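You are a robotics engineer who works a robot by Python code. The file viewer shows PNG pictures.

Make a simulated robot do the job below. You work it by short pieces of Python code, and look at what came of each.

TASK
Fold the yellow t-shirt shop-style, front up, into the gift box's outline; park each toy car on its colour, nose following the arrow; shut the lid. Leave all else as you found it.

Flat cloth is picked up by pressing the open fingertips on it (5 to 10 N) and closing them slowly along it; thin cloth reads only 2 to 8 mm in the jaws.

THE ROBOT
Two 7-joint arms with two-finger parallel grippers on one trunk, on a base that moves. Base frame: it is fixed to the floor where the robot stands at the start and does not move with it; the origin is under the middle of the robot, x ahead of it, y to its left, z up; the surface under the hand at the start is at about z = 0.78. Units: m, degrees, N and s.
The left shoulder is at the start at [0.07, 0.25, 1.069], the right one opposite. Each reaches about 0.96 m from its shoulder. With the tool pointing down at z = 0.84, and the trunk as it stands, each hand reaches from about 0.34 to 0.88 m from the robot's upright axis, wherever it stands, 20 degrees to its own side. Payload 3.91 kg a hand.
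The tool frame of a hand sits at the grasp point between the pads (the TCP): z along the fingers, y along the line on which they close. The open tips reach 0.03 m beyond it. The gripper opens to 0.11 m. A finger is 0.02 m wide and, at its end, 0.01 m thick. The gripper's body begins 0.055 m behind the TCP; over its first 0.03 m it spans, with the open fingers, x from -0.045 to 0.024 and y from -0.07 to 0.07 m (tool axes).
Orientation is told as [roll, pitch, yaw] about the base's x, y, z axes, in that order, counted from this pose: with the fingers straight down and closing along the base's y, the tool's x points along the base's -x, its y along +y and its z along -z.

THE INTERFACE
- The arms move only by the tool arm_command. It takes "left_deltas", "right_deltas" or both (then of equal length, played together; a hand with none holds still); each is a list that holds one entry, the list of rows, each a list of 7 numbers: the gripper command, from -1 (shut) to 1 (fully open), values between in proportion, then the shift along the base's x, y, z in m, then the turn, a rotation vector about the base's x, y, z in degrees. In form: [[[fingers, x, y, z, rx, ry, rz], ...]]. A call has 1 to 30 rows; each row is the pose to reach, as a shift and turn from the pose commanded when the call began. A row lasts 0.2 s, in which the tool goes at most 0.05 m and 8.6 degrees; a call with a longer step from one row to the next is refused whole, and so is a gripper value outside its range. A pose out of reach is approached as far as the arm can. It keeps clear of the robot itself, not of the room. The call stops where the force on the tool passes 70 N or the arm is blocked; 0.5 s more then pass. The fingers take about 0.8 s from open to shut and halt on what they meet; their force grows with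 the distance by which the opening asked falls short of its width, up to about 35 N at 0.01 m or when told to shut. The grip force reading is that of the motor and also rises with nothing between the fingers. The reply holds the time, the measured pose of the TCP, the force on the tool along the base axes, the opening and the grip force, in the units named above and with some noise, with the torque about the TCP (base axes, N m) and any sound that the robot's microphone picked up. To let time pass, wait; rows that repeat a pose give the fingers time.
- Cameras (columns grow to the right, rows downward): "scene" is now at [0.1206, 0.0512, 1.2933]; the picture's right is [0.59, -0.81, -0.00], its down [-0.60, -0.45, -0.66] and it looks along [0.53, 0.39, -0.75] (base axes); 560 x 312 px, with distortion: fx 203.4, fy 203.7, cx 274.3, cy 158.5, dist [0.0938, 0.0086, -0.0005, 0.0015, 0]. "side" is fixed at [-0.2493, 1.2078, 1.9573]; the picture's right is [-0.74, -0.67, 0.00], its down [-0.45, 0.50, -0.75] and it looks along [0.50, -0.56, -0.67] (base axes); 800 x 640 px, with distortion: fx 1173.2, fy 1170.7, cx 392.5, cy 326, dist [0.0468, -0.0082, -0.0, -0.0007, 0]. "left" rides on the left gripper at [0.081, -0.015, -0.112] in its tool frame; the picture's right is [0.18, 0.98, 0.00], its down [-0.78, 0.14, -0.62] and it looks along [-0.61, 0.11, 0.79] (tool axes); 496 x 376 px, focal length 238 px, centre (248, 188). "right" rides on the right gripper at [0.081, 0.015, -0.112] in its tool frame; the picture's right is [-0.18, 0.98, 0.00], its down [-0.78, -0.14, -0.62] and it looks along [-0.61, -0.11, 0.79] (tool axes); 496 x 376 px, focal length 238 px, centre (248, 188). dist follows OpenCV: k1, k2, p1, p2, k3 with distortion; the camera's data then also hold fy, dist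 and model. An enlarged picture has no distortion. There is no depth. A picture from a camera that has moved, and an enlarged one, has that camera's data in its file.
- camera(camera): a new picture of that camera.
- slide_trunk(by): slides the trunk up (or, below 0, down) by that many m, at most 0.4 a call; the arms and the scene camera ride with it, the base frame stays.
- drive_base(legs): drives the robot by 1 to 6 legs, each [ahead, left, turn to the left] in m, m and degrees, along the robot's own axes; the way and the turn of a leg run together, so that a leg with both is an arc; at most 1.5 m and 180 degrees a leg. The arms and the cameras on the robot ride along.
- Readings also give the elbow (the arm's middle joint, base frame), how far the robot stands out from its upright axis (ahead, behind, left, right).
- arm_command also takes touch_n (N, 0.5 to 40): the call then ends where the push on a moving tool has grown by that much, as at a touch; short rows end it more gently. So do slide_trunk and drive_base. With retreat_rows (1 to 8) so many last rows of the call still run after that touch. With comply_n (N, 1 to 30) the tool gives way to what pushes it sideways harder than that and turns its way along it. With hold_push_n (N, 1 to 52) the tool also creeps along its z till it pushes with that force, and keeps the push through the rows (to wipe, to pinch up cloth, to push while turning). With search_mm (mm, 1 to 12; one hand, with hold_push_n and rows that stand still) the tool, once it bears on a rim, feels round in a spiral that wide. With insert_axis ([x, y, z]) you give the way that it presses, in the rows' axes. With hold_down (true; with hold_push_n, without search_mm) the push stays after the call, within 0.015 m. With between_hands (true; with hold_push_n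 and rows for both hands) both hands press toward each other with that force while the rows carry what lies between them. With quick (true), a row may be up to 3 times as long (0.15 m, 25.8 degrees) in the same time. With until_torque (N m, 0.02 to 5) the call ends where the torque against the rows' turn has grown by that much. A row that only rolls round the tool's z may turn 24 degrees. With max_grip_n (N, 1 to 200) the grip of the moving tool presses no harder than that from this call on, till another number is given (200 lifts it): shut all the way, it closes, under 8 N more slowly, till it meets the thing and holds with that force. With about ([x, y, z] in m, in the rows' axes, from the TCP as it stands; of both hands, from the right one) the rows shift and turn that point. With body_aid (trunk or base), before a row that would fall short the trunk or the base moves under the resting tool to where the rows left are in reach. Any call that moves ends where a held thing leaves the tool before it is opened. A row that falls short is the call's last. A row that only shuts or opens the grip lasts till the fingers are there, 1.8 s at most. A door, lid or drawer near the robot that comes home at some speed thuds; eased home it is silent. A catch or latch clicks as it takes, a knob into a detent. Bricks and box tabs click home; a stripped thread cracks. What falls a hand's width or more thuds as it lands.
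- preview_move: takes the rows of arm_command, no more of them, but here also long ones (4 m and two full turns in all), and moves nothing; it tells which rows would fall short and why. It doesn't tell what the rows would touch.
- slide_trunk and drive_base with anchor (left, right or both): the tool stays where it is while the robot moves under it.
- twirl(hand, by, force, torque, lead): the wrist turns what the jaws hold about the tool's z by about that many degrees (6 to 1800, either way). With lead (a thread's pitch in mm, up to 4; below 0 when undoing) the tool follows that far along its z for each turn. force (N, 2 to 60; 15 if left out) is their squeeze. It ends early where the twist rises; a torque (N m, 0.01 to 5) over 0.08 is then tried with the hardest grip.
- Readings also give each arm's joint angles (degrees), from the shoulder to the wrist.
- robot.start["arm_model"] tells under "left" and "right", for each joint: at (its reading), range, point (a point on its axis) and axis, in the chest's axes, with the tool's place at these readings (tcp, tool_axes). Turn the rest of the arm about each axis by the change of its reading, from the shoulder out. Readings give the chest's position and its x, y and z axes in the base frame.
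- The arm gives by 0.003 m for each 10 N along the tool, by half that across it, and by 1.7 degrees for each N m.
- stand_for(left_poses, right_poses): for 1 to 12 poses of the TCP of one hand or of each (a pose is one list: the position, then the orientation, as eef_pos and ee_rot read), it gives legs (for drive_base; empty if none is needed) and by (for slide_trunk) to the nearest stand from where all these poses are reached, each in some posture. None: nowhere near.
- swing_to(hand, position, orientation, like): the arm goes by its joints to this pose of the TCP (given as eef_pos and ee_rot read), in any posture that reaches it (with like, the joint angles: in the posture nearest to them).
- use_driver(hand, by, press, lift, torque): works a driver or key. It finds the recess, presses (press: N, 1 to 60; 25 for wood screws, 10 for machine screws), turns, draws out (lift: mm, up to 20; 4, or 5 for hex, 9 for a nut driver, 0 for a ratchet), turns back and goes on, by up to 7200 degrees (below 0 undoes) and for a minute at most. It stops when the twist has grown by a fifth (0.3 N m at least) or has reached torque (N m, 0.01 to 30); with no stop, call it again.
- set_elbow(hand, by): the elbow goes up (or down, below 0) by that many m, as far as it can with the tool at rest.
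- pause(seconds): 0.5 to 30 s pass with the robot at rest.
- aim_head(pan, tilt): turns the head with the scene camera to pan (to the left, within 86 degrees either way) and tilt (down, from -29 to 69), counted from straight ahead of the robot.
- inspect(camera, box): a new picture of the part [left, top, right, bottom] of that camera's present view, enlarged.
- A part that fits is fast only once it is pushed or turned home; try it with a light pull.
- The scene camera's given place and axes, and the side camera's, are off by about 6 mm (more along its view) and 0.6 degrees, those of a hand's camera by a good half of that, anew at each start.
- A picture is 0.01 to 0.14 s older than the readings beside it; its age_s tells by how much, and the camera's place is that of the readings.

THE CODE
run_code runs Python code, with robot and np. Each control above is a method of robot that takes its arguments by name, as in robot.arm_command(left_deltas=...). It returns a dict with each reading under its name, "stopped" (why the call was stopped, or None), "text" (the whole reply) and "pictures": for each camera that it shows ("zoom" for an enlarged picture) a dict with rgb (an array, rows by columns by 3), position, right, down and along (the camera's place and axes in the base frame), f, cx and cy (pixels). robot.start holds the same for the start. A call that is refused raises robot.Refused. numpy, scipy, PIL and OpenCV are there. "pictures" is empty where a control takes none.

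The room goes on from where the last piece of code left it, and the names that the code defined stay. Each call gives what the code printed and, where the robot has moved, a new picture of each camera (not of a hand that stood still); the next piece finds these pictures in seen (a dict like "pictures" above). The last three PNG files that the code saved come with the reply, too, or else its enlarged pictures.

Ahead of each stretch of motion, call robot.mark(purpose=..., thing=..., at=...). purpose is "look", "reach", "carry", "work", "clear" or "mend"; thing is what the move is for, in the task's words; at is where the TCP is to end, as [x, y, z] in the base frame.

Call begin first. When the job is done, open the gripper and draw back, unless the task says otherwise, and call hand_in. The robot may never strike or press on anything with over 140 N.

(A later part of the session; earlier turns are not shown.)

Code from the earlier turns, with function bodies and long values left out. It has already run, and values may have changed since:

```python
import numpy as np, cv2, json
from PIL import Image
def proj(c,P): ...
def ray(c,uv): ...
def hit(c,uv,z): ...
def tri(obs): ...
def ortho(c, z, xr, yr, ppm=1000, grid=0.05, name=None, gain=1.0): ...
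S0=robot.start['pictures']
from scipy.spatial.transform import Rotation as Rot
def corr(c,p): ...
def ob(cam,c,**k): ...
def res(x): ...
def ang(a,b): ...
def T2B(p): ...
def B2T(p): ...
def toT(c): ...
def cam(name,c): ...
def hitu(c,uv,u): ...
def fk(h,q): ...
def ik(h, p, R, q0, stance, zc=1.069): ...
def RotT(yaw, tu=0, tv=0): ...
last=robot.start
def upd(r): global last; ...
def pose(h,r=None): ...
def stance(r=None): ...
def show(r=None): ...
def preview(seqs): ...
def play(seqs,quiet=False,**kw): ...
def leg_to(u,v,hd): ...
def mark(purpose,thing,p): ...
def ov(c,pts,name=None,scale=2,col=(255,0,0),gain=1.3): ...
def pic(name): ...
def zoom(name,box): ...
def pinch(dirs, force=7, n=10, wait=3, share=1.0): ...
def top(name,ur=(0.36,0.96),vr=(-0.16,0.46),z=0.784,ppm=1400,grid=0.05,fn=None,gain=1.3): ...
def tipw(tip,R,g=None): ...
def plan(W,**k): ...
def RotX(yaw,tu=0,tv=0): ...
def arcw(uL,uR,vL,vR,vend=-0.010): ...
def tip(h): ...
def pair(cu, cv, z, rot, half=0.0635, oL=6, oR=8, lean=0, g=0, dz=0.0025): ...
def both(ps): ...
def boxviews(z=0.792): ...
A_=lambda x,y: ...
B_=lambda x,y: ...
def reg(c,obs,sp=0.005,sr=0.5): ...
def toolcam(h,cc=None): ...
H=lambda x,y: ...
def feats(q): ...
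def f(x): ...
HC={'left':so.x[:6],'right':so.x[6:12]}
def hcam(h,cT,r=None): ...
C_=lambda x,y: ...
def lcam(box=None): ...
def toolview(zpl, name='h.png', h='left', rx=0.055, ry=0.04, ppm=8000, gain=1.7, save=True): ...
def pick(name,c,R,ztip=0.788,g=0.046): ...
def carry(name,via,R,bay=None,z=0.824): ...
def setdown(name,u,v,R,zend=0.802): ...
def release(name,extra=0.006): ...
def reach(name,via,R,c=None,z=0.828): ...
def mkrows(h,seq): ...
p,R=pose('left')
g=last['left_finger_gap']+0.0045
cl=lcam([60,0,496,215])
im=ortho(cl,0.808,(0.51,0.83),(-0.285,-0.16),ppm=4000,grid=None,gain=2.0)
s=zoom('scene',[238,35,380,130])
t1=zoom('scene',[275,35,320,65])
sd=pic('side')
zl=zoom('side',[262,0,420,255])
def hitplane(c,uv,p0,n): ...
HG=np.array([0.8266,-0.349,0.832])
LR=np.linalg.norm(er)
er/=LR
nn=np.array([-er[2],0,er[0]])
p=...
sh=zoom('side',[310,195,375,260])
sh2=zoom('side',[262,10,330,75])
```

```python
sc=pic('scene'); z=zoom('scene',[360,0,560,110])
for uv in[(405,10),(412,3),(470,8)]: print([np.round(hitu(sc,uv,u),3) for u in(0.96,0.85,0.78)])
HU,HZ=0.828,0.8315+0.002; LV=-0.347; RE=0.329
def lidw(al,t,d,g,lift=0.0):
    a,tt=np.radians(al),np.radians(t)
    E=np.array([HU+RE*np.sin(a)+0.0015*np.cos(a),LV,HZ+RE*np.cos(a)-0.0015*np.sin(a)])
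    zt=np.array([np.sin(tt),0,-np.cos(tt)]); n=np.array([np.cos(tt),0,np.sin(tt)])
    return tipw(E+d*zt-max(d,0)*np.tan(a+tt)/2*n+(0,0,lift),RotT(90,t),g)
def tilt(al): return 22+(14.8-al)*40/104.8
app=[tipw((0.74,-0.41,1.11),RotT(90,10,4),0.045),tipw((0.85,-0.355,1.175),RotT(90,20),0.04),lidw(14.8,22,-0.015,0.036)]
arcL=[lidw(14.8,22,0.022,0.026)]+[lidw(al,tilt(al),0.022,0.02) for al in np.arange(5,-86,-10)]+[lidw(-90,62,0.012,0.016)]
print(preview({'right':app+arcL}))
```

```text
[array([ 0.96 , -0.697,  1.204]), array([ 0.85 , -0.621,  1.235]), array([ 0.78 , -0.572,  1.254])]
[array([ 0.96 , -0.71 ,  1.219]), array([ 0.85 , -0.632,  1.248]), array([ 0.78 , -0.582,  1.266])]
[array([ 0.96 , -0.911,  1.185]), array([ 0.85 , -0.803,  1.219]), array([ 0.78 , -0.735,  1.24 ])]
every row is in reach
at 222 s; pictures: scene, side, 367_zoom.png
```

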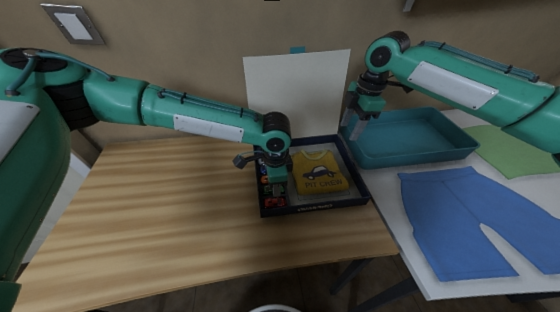

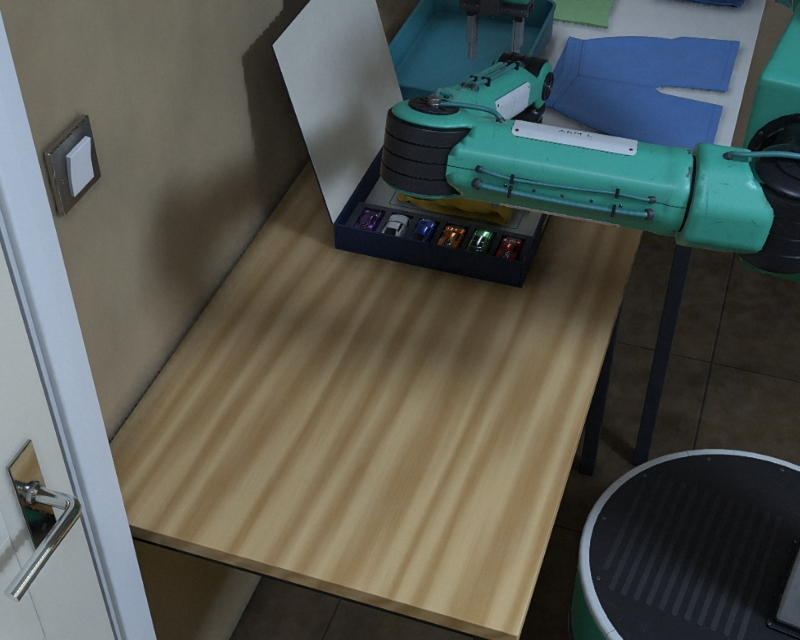

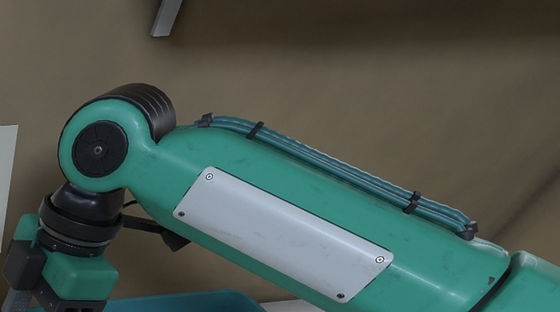

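```python
mark('look','lid',pose('right')[0])
upd(robot.aim_head(pan=-8,tilt=28))
sc=pic('scene'); z=zoom('scene',[220,0,520,170]); Image.fromarray(cv2.resize(z['rgb'],None,fx=1.6,fy=1.6,interpolation=cv2.INTER_CUBIC)).save('h.png')
```

```text
at 223 s; pictures: scene, side, h.png
```

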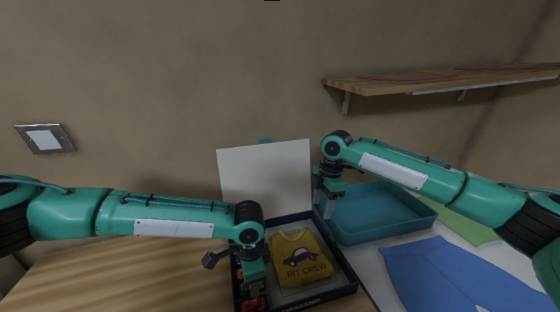

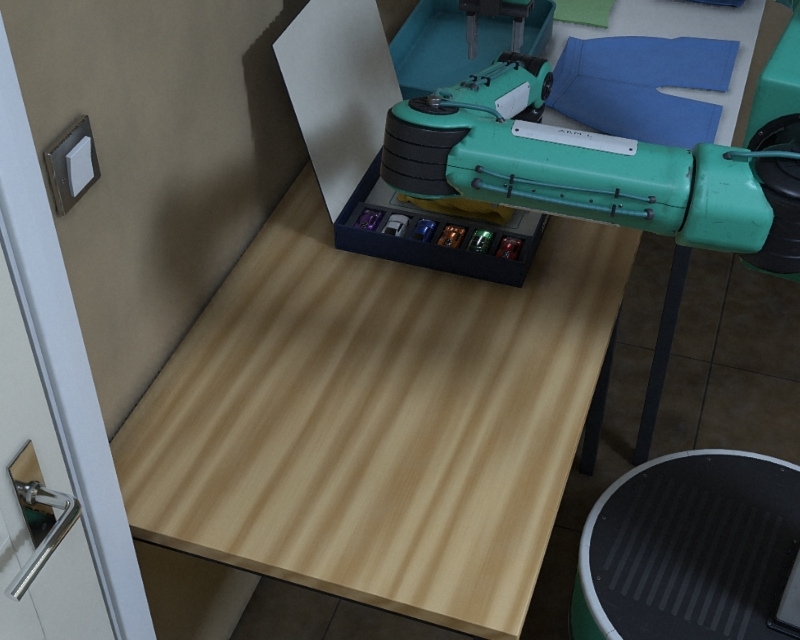

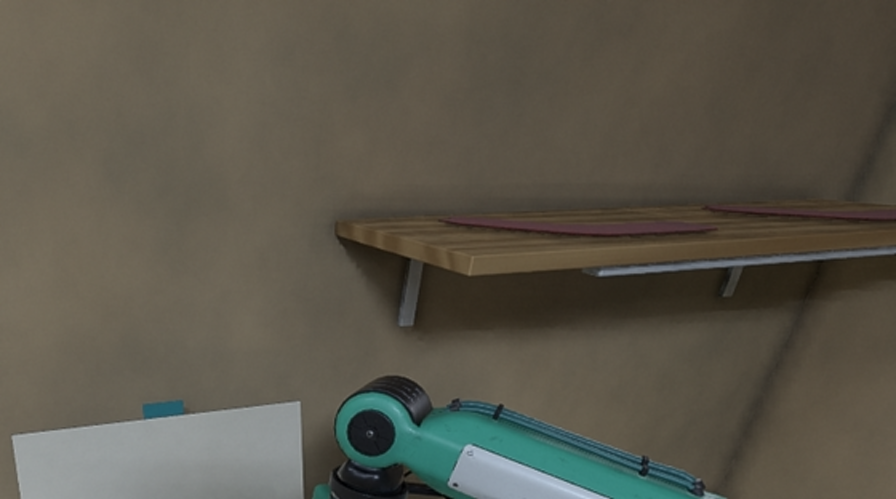

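```python
pb=hitu(z,(335/1.6,222/1.6),0.965); o,d=ray(z,(470/1.6,256/1.6)); pf=o+d*(pb[1]-o[1])/d[1]
print('back-left',pb,'front-left (same v)',pf,'(same z)',hit(z,(470/1.6,256/1.6),pb[2]))
q=np.array(last['right_joint angles']); st=stance()
def sdist(P):
    lo=np.array([pf[0],-1.5,pb[2]-0.025]);hi=np.array([0.97,pb[1],pb[2]+0.01])
    return np.linalg.norm(np.maximum(0,np.maximum(lo-P,P-hi)),axis=-1)
sq=plan({'right':app+arcL[:5]})
for p,R,g in sq['right'][::2]:
    q,e,pts=ik('right',p,R,q,st,last['chest position'][2])
    fa=np.linspace(pts[3],pts[5],12); camp=p+R@np.array([0.09,0.015,-0.125])
    print(np.round(p,2),'elbow',np.round(pts[3],2),'forearm axis to shelf',round(sdist(fa).min(),3),'camera',round(sdist(camp),3),round(e,1))
```

```text
back-left [ 0.965  -0.5847  1.3374] front-left (same v) [ 0.7092 -0.5847  1.3404] (same z) [ 0.7234 -0.5961  1.3374]
[ 0.66 -0.46  1.04] elbow [ 0.37 -0.7   1.16] forearm axis to shelf 0.138 camera 0.168 0.0
[ 0.7  -0.44  1.1 ] elbow [ 0.4  -0.68  1.19] forearm axis to shelf 0.128 camera 0.116 0.0
[ 0.74 -0.41  1.14] elbow [ 0.43 -0.64  1.22] forearm axis to shelf 0.131 camera 0.095 0.0
[ 0.79 -0.38  1.19] elbow [ 0.46 -0.59  1.25] forearm axis to shelf 0.147 camera 0.116 0.0
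[ 0.85 -0.35  1.2 ] elbow [ 0.48 -0.53  1.26] forearm axis to shelf 0.165 camera 0.142 0.0
[ 0.9  -0.35  1.17] elbow [ 0.49 -0.47  1.25] forearm axis to shelf 0.182 camera 0.151 0.0
[ 0.85 -0.35  1.17] elbow [ 0.48 -0.55  1.24] forearm axis to shelf 0.164 camera 0.153 0.0
[ 0.78 -0.35  1.17] elbow [ 0.45 -0.61  1.23] forearm axis to shelf 0.178 camera 0.155 0.0
[ 0.72 -0.35  1.15] elbow [ 0.42 -0.65  1.22] forearm axis to shelf 0.215 camera 0.18 0.0
[ 0.68 -0.35  1.14] elbow [ 0.41 -0.67  1.21] forearm axis to shelf 0.239 camera 0.204 0.0
at 223 s; pictures: none, as the robot has not moved
```

```python
app=[tipw((0.725,-0.385,1.085),RotT(90,8,3),0.05),tipw((0.84,-0.35,1.172),RotT(90,20),0.04),lidw(14.8,22,-0.018,0.036)]
Lw=[((0.545,-0.11,0.945),RotT(-88),0.07),((0.52,0.04,0.955),RotT(-86),0.10),((0.51,0.09,0.955),RotT(-85),0.11)]
sq=plan({'left':Lw,'right':app}); pv=preview(sq); print(len(sq['left']),pv); assert 'every row' in pv
mark('reach','lid',arcL[0][0])
play(sq)
HC['right'][2]=-0.001
cr=hcam('right',zoom('right',[150,60,350,211])); Image.fromarray(cv2.resize(cr['rgb'],None,fx=2,fy=2,interpolation=cv2.INTER_CUBIC)).save('h.png')
ov(cr,[(0.9106,-0.322,1.1497+0.002),(0.9106,-0.372,1.1497+0.002),(0.906,-0.322,1.1327+0.002),(0.906,-0.372,1.1327+0.002)],name='h.png')
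z=zoom('scene',[235,95,310,165]); Image.fromarray(z['rgb']).save('h2.png')
```

```text
12 every row is in reach
t 226.8 stopped: None stance [ 0.072 -0.152 -7.9  ] chest z 1.1886
  left tcp [0.5104 0.09   0.9545] z [ 0.01 -0.   -1.  ] y [1.   0.08 0.01] F [ 0.1 -0.7  0.2] gap 0.1089 grip 0.0 q [103.4, 70.0, -113.2, 135.1, 85.2, -79.1, -12.8]
  right tcp [ 0.8957 -0.3472  1.196 ] z [ 0.37 -0.   -0.93] y [-0.93 -0.   -0.37] F [ 0.6 -1.  -0.6] gap 0.0367 grip 0.1 q [100.1, 6.1, -75.2, 39.9, 74.5, -87.9, -65.0]
  | left joints allow a turn about the tool's z of: [150.0, -180.0]
  | right joints allow a turn about the tool's z of: [240.0, -100.0]
at 227 s; pictures: scene, right, left, side, h.png, h2.png
```

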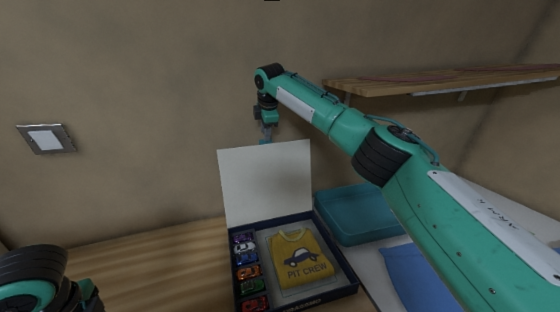

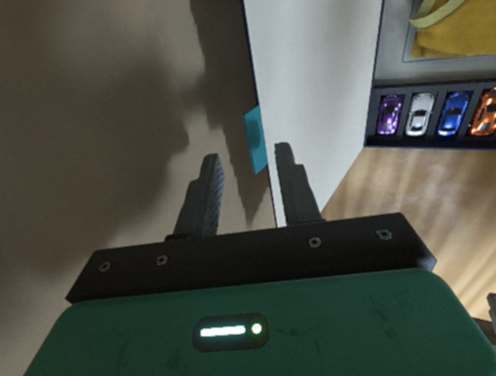

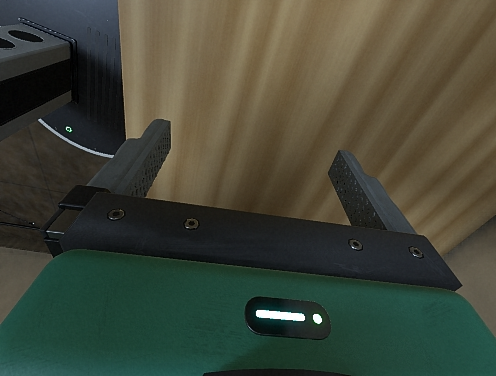

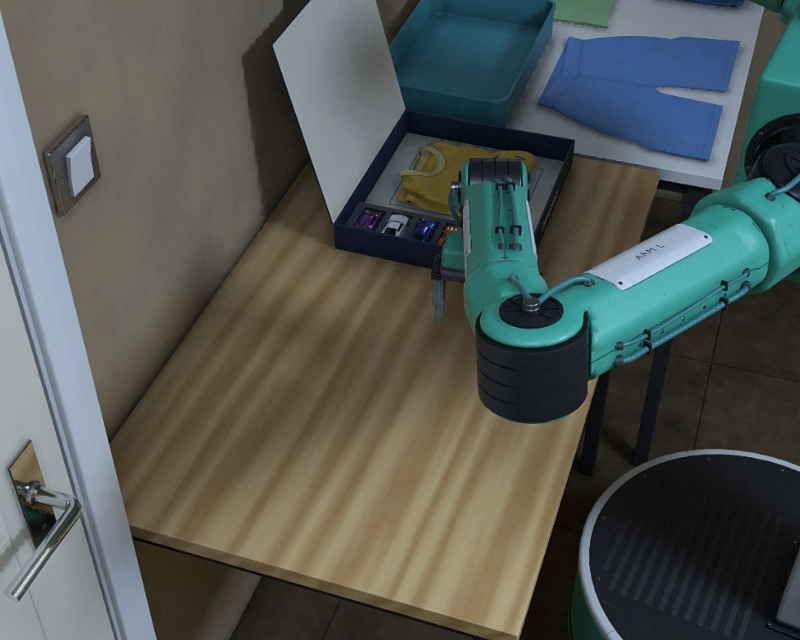

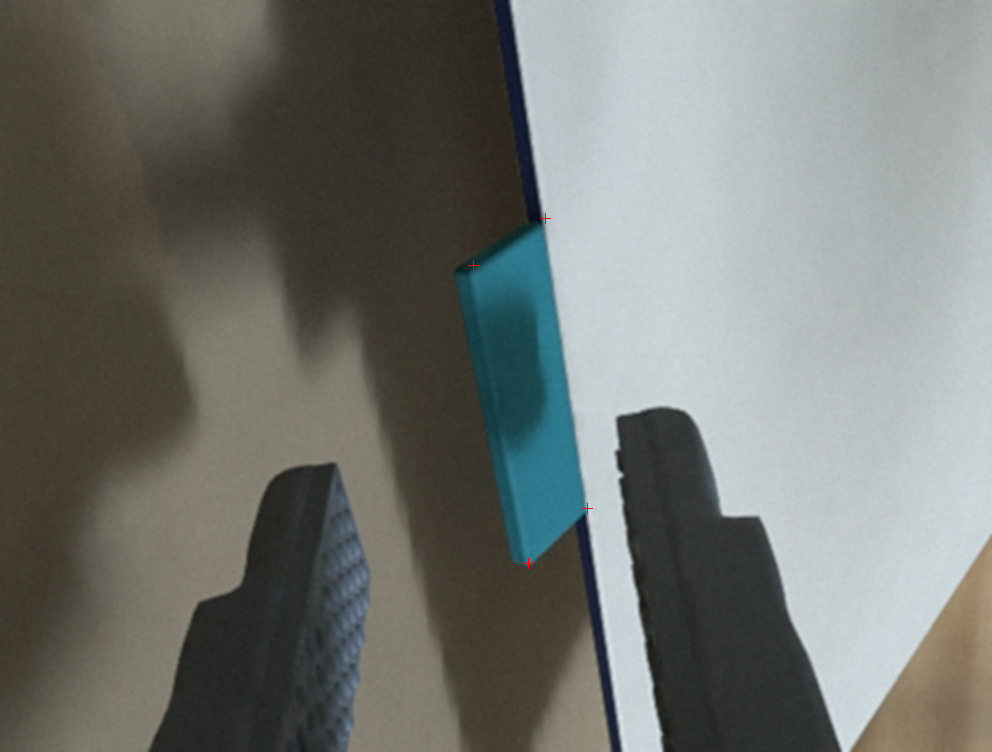

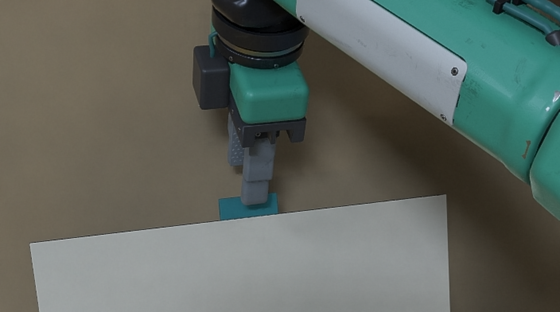

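```python
def gp(al,d): 
    m=np.radians(al+tilt(al)); return max(0.0155,d*abs(np.tan(m))+0.003/np.cos(m)+0.005)
mark('work','lid',lidw(-90,62,0.013,0.016)[0])
sq=plan({'right':[lidw(14.8,22,0.004,0.032),lidw(14.8,22,0.022,0.026)]},step=0.014)
play(sq,quiet=True)
als=[12,8,3,-3,-10]
play({'right':[lidw(al,tilt(al),0.023,gp(al,0.023)) for al in als]})
F=np.linalg.norm(last['right_contact_force'])
assert F<8 and not last['stopped']
als=list(np.arange(-14,-72,-4.3))+[-73.5,-76.5,-79,-81,-82.5]
play({'right':[lidw(al,tilt(al),0.024 if al>-70 else 0.021,gp(al,0.022)) for al in als]})
cr=hcam('right',zoom('right',[130,40,370,222])); ov(cr,[],name='h.png')
z=zoom('side',[430,130,650,310]); Image.fromarray(z['rgb']).save('h2.png')
```

```text
t 230.4 stopped: None stance [ 0.072 -0.152 -7.9  ] chest z 1.1876
  left tcp [0.5105 0.0902 0.9545] z [ 0.01 -0.   -1.  ] y [1.   0.08 0.01] F [-0.3 -0.4  0.1] gap 0.1089 grip 0.1 q [104.6, 69.9, -114.4, 135.0, 85.5, -78.7, -12.9]
  right tcp [ 0.765  -0.3471  1.1618] z [ 0.53  0.   -0.85] y [-0.85  0.   -0.53] F [ 0.8 -1.9 -0.2] gap 0.0166 grip 0.0 q [95.6, 28.3, -77.4, 90.3, 69.1, -86.0, -36.8]
  | right joints allow a turn about the tool's z of: [230.0, -130.0]
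t 234.7 stopped: None stance [ 0.072 -0.152 -7.9  ] chest z 1.1885
  left tcp [0.5103 0.0899 0.9546] z [ 0.01 -0.   -1.  ] y [1.   0.08 0.01] F [-0.1 -0.4  0.2] gap 0.1089 grip 0.1 q [104.4, 69.8, -114.5, 134.9, 85.4, -78.6, -13.0]
  right tcp [ 0.4964 -0.3475  0.8866] z [ 0.86 -0.   -0.52] y [-0.52 -0.   -0.86] F [ 2.2 -2.9 -1.2] gap 0.0167 grip 0.7 q [61.3, 45.1, -106.0, 139.0, -10.1, -88.1, 6.6]
  | right joints allow a turn about the tool's z of: [260.0, -220.0]
at 235 s; pictures: scene, right, side, h.png, h2.png
```

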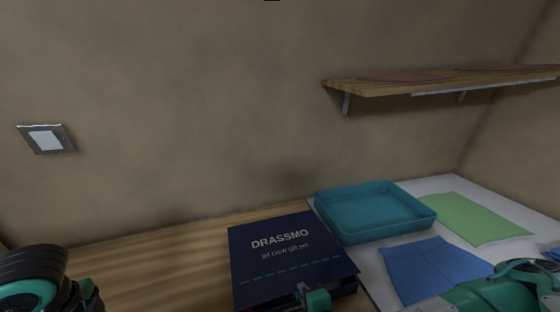

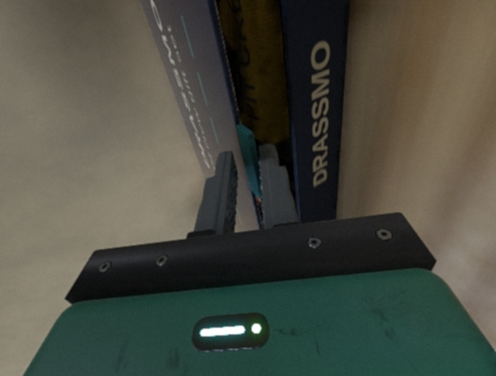

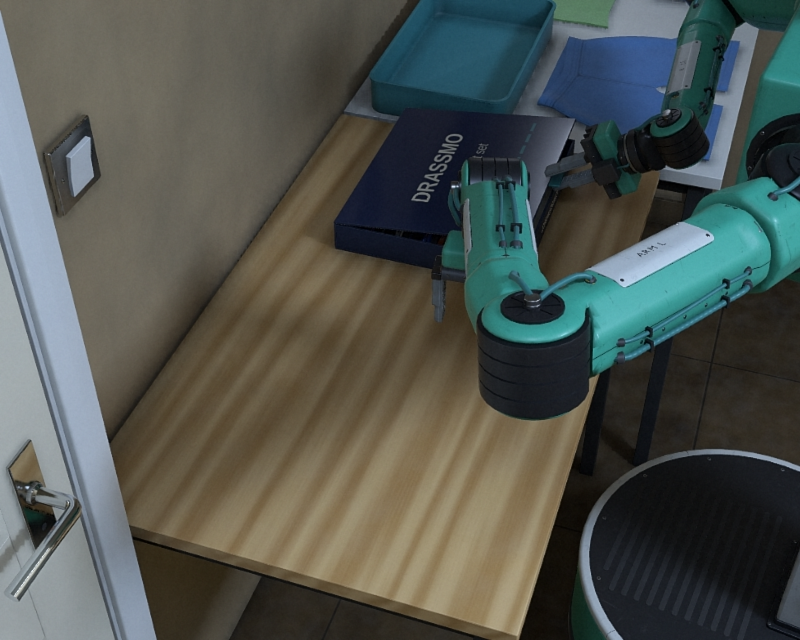

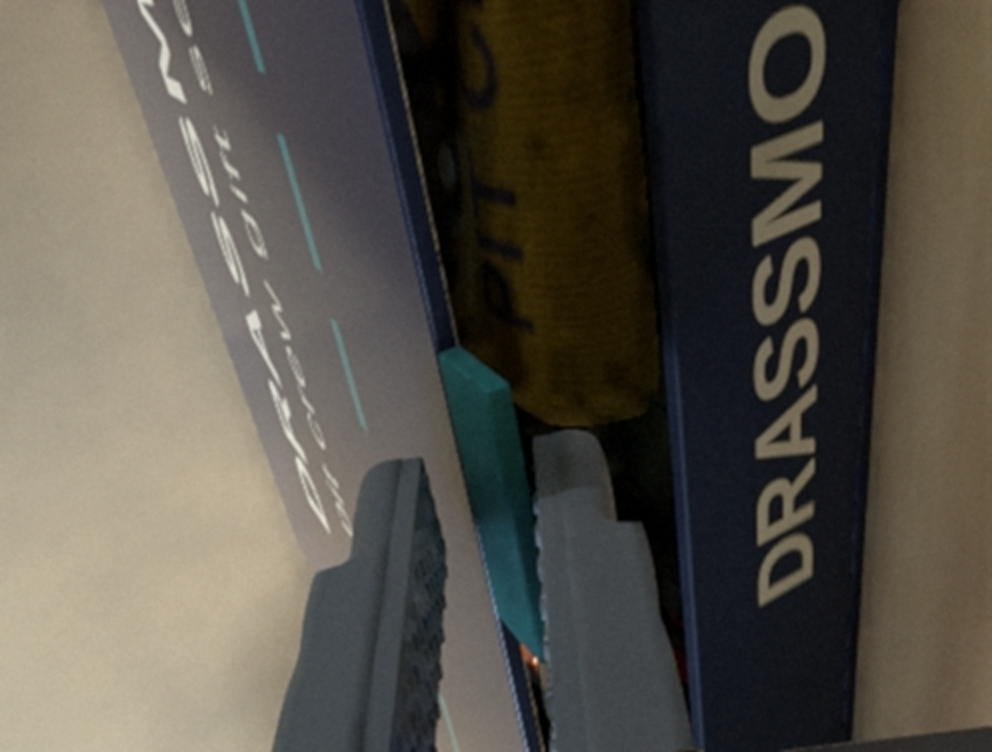

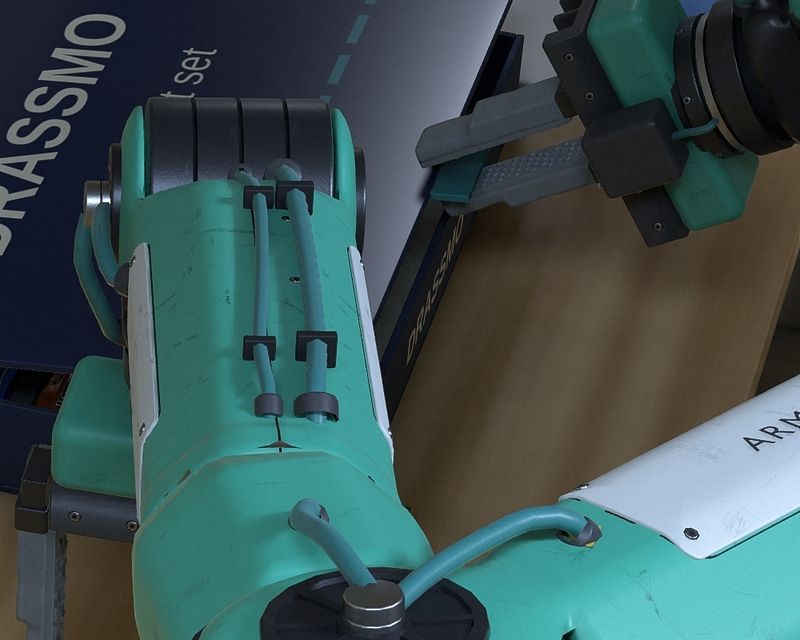

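```python
print(B2T(last['right_elbow']))
mark('work','lid',lidw(-90,62,0.013,0.016)[0])
rows=[lidw(-84,60,0.018,0.0165),lidw(-85.5,60.5,0.015,0.0165),lidw(-87,61,0.0135,0.0165),lidw(-88.3,61.5,0.013,0.0165),lidw(-89.3,62,0.013,0.0165),lidw(-90,62,0.013,0.0165)]
rows+=[lidw(-90,62,0.013,0.0165,lift=-d) for d in(0.003,0.006,0.009)]
pv=preview({'right':rows});print(pv); assert 'every row' in pv
play({'right':rows},touch_n=4)
print(tip('right'))
cr=hcam('right',zoom('right',[130,40,370,222])); ov(cr,[],name='h.png')
z=zoom('side',[430,130,650,310]); Image.fromarray(z['rgb']).save('h2.png')
```

```text
[ 0.3272 -0.7137  1.042 ]
every row is in reach
t 237.5 stopped: stopped in row 9 (right hand): the force on the tool changed by as much as was asked; the commanded pose now lies on the row's line, as far along as the tool got stance [ 0.072 -0.152 -7.9  ] chest z 1.1889
  left tcp [0.5103 0.09   0.9545] z [ 0.01 -0.   -1.  ] y [1.   0.08 0.01] F [-0.2 -0.4  0.1] gap 0.1089 grip 0.0 q [104.4, 69.7, -114.5, 134.8, 85.3, -78.5, -13.0]
  right tcp [ 0.4852 -0.3467  0.8444] z [ 0.88 -0.   -0.47] y [-0.47 -0.   -0.88] F [ 2.8 -2.9 -0.4] gap 0.0167 grip 0.0 q [56.2, 44.2, -110.2, 134.7, -21.2, -87.2, 10.3]
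  | right joints allow a turn about the tool's z of: [260.0, -210.0]
  | stopped in row 9 (right hand): the force on the tool changed by as much as was asked; the commanded pose now lies on the row's line, as far along as the tool got
[ 0.5117 -0.3468  0.8303]
at 237 s; pictures: scene, right, side, h.png, h2.png
```

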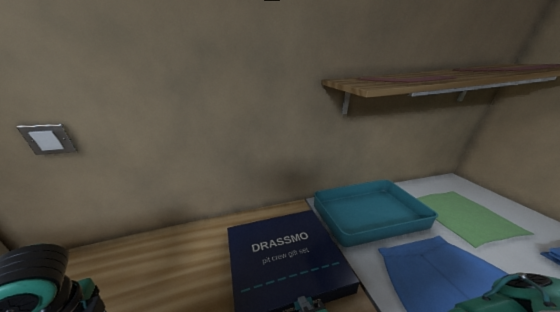

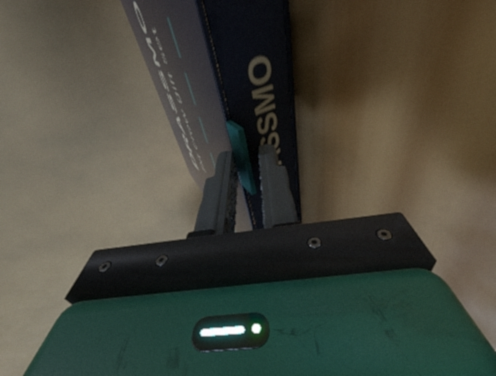

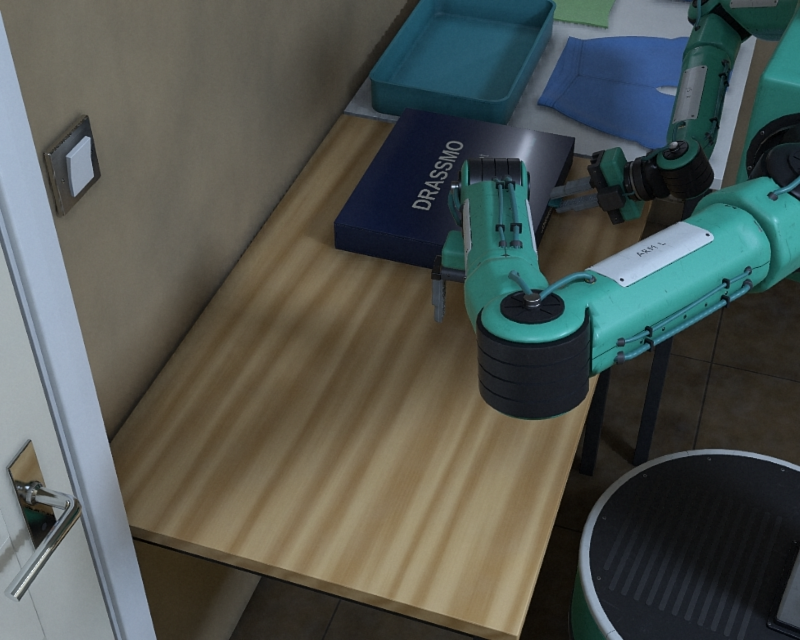

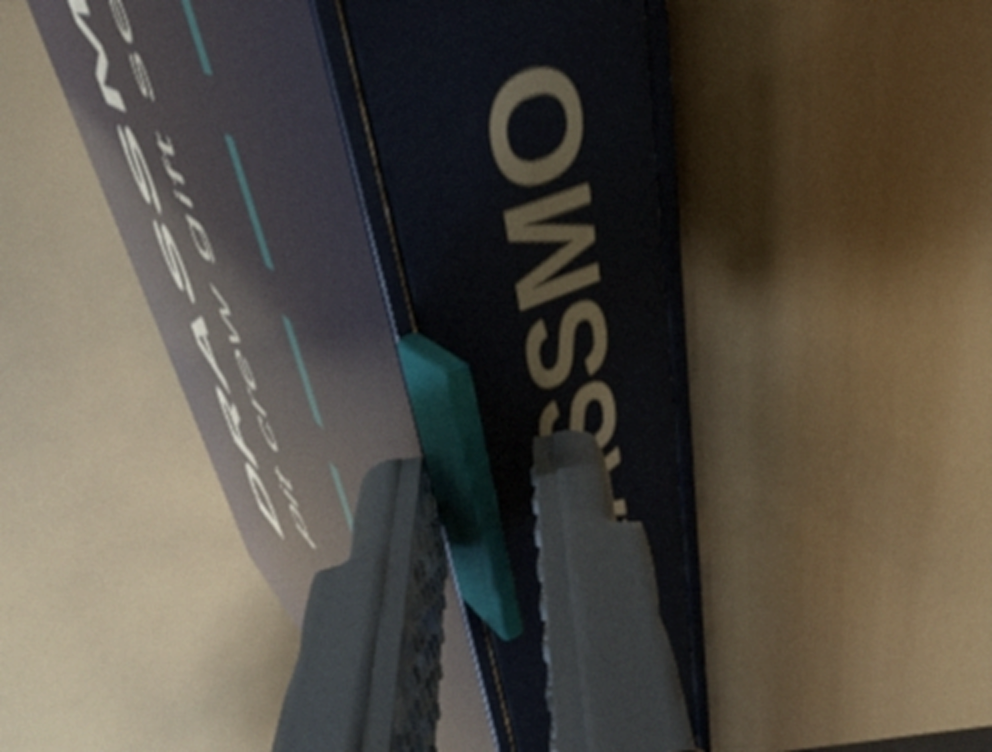

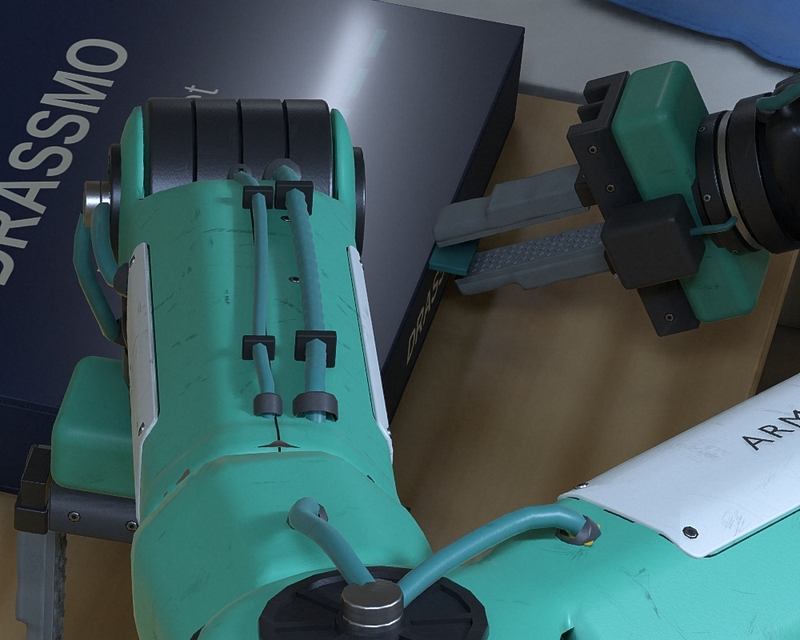

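```python
sq=plan({'right':[tipw((0.502,-0.347,0.833),RotT(90,61),0.032),tipw((0.480,-0.348,0.842),RotT(90,56),0.045),tipw((0.465,-0.36,0.885),RotT(90,38),0.08),tipw((0.46,-0.39,0.945),RotT(90,14),0.11)]},step=0.02)
pv=preview(sq);print(len(sq['right']),pv); assert 'every row' in pv
mark('clear','lid',sq['right'][-1][0])
play(sq)
z1=zoom('side',[320,100,600,300]); Image.fromarray(z1['rgb']).save('h.png')
z2=zoom('side',[325,205,435,275]); Image.fromarray(np.clip(z2['rgb']*1.8,0,255).astype(np.uint8)).save('h2.png')
sd=pic('side'); d=np.abs(cv2.GaussianBlur(sd['rgb'],(5,5),0).astype(int)-cv2.GaussianBlur(S0['side']['rgb'],(5,5),0)).max(2)
Image.fromarray(np.clip(d*4,0,255).astype(np.uint8)).save('h3.png')
```

```text
10 right hand would fall short: row 4, 5, 6, 7, 8, 9, 10 (row 4: joint 4 at its end (1 is at the shoulder); short by 0.009 m and 3.0 degrees; another posture of the arm reaches the last pose; with body_aid the robot looks for a place from which the rows are in reach)
Traceback (most recent call last):
  File "code83", line 3, in <module>
    pv=preview(sq);print(len(sq['right']),pv); assert 'every row' in pv
                                                      ^^^^^^^^^^^^^^^^^
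AssertionError
at 237 s; pictures: scene, side
```

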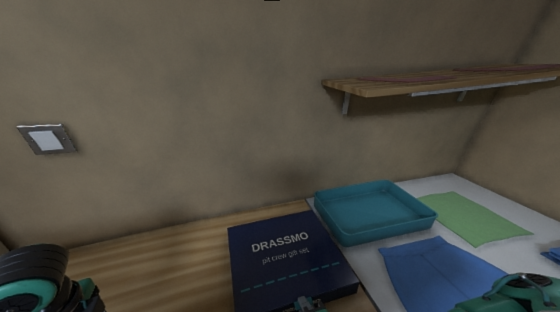

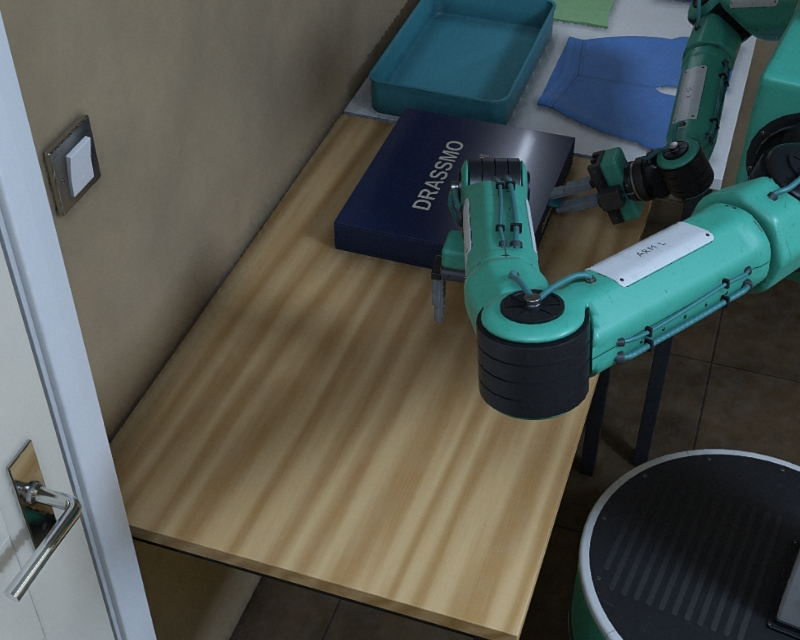

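```python
sq=plan({'right':[tipw((0.508,-0.347,0.834),RotT(90,60),0.034),tipw((0.504,-0.347,0.841),RotT(90,54),0.052),tipw((0.503,-0.347,0.866),RotT(90,43),0.075),tipw((0.515,-0.35,0.915),RotT(90,24),0.10),tipw((0.52,-0.355,0.955),RotT(90,10),0.11)]},step=0.02)
pv=preview(sq);print(len(sq['right']),pv); assert 'every row' in pv
mark('clear','lid',sq['right'][-1][0])
play(sq)
z1=zoom('side',[320,100,600,300]); Image.fromarray(z1['rgb']).save('h.png')
z2=zoom('side',[325,205,435,275]); Image.fromarray(np.clip(z2['rgb']*1.8,0,255).astype(np.uint8)).save('h2.png')
sd=pic('side'); d=np.abs(cv2.GaussianBlur(sd['rgb'],(5,5),0).astype(int)-cv2.GaussianBlur(S0['side']['rgb'],(5,5),0)).max(2)
Image.fromarray(np.clip(d*4,0,255).astype(np.uint8)).save('h3.png')
```

```text
10 every row is in reach
t 239.9 stopped: None stance [ 0.072 -0.152 -7.9  ] chest z 1.188
  left tcp [0.5103 0.09   0.9545] z [ 0.01 -0.   -1.  ] y [1.   0.08 0.01] F [-0.3 -0.6  0.2] gap 0.1089 grip 0.0 q [104.5, 69.8, -114.4, 134.9, 85.5, -78.6, -13.0]
  right tcp [ 0.5154 -0.3547  0.9848] z [ 0.17  0.   -0.99] y [-0.99 -0.   -0.17] F [ 0.4 -0.1 -0.3] gap 0.1091 grip 0.0 q [82.2, 43.2, -83.9, 127.9, 76.2, -91.6, -14.2]
  | right joints allow a turn about the tool's z of: [190.0, -160.0]
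at 240 s; pictures: scene, right, side, h.png, h2.png, h3.png
```

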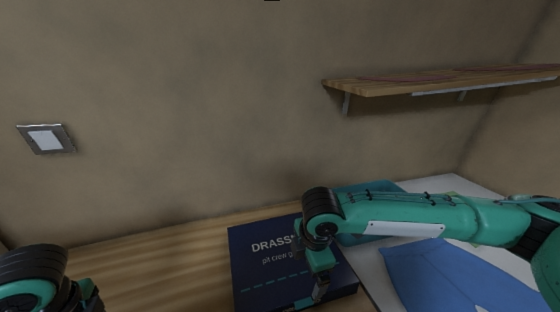

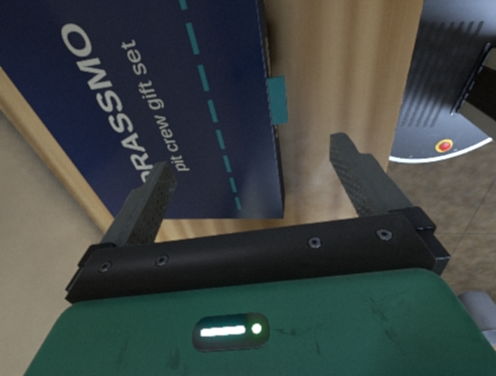

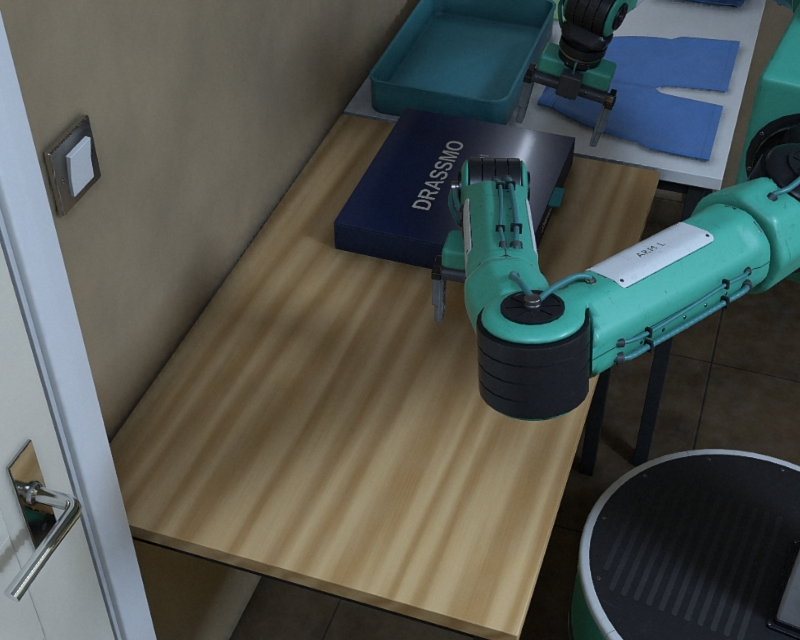

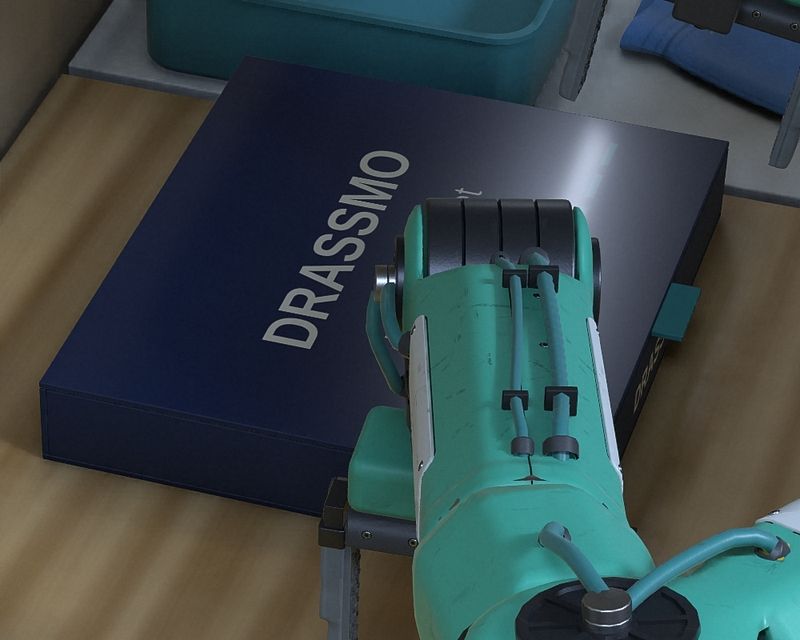

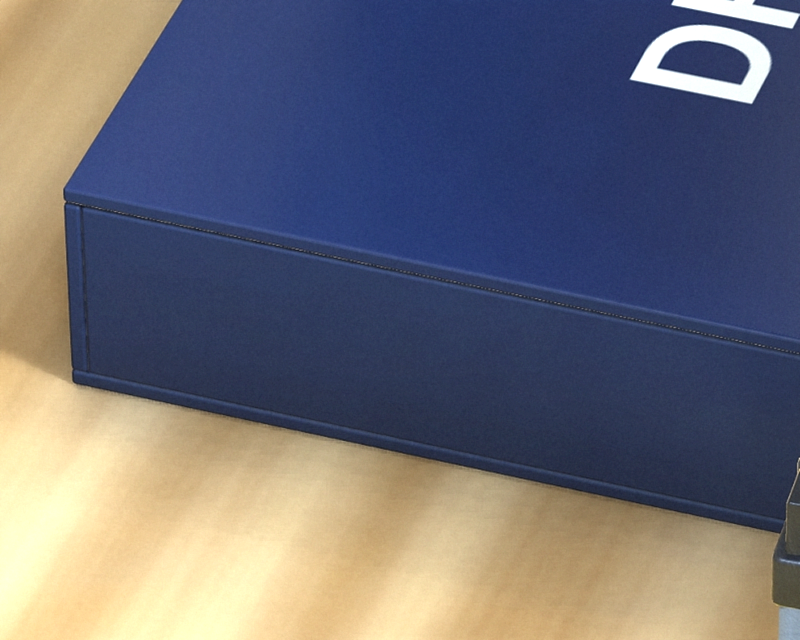

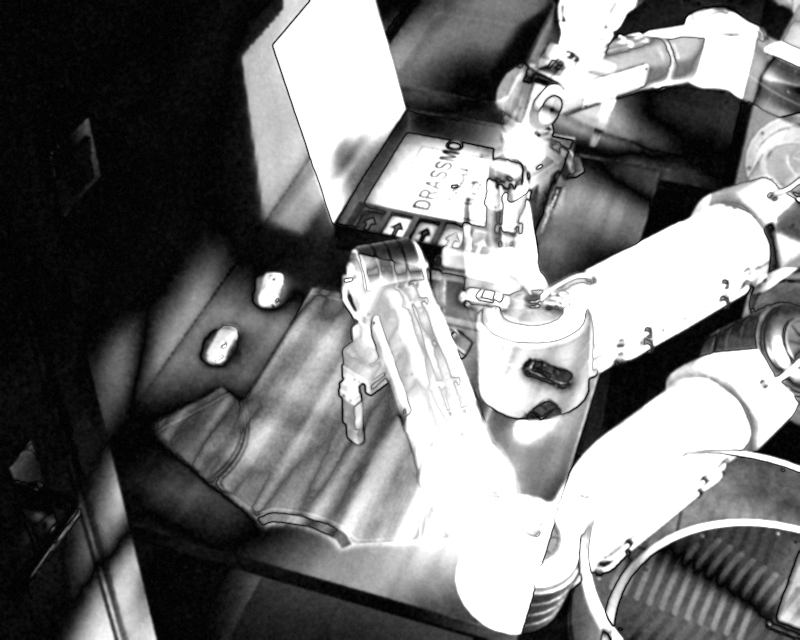

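Request:
hand_in()

```text
Handed in.
```

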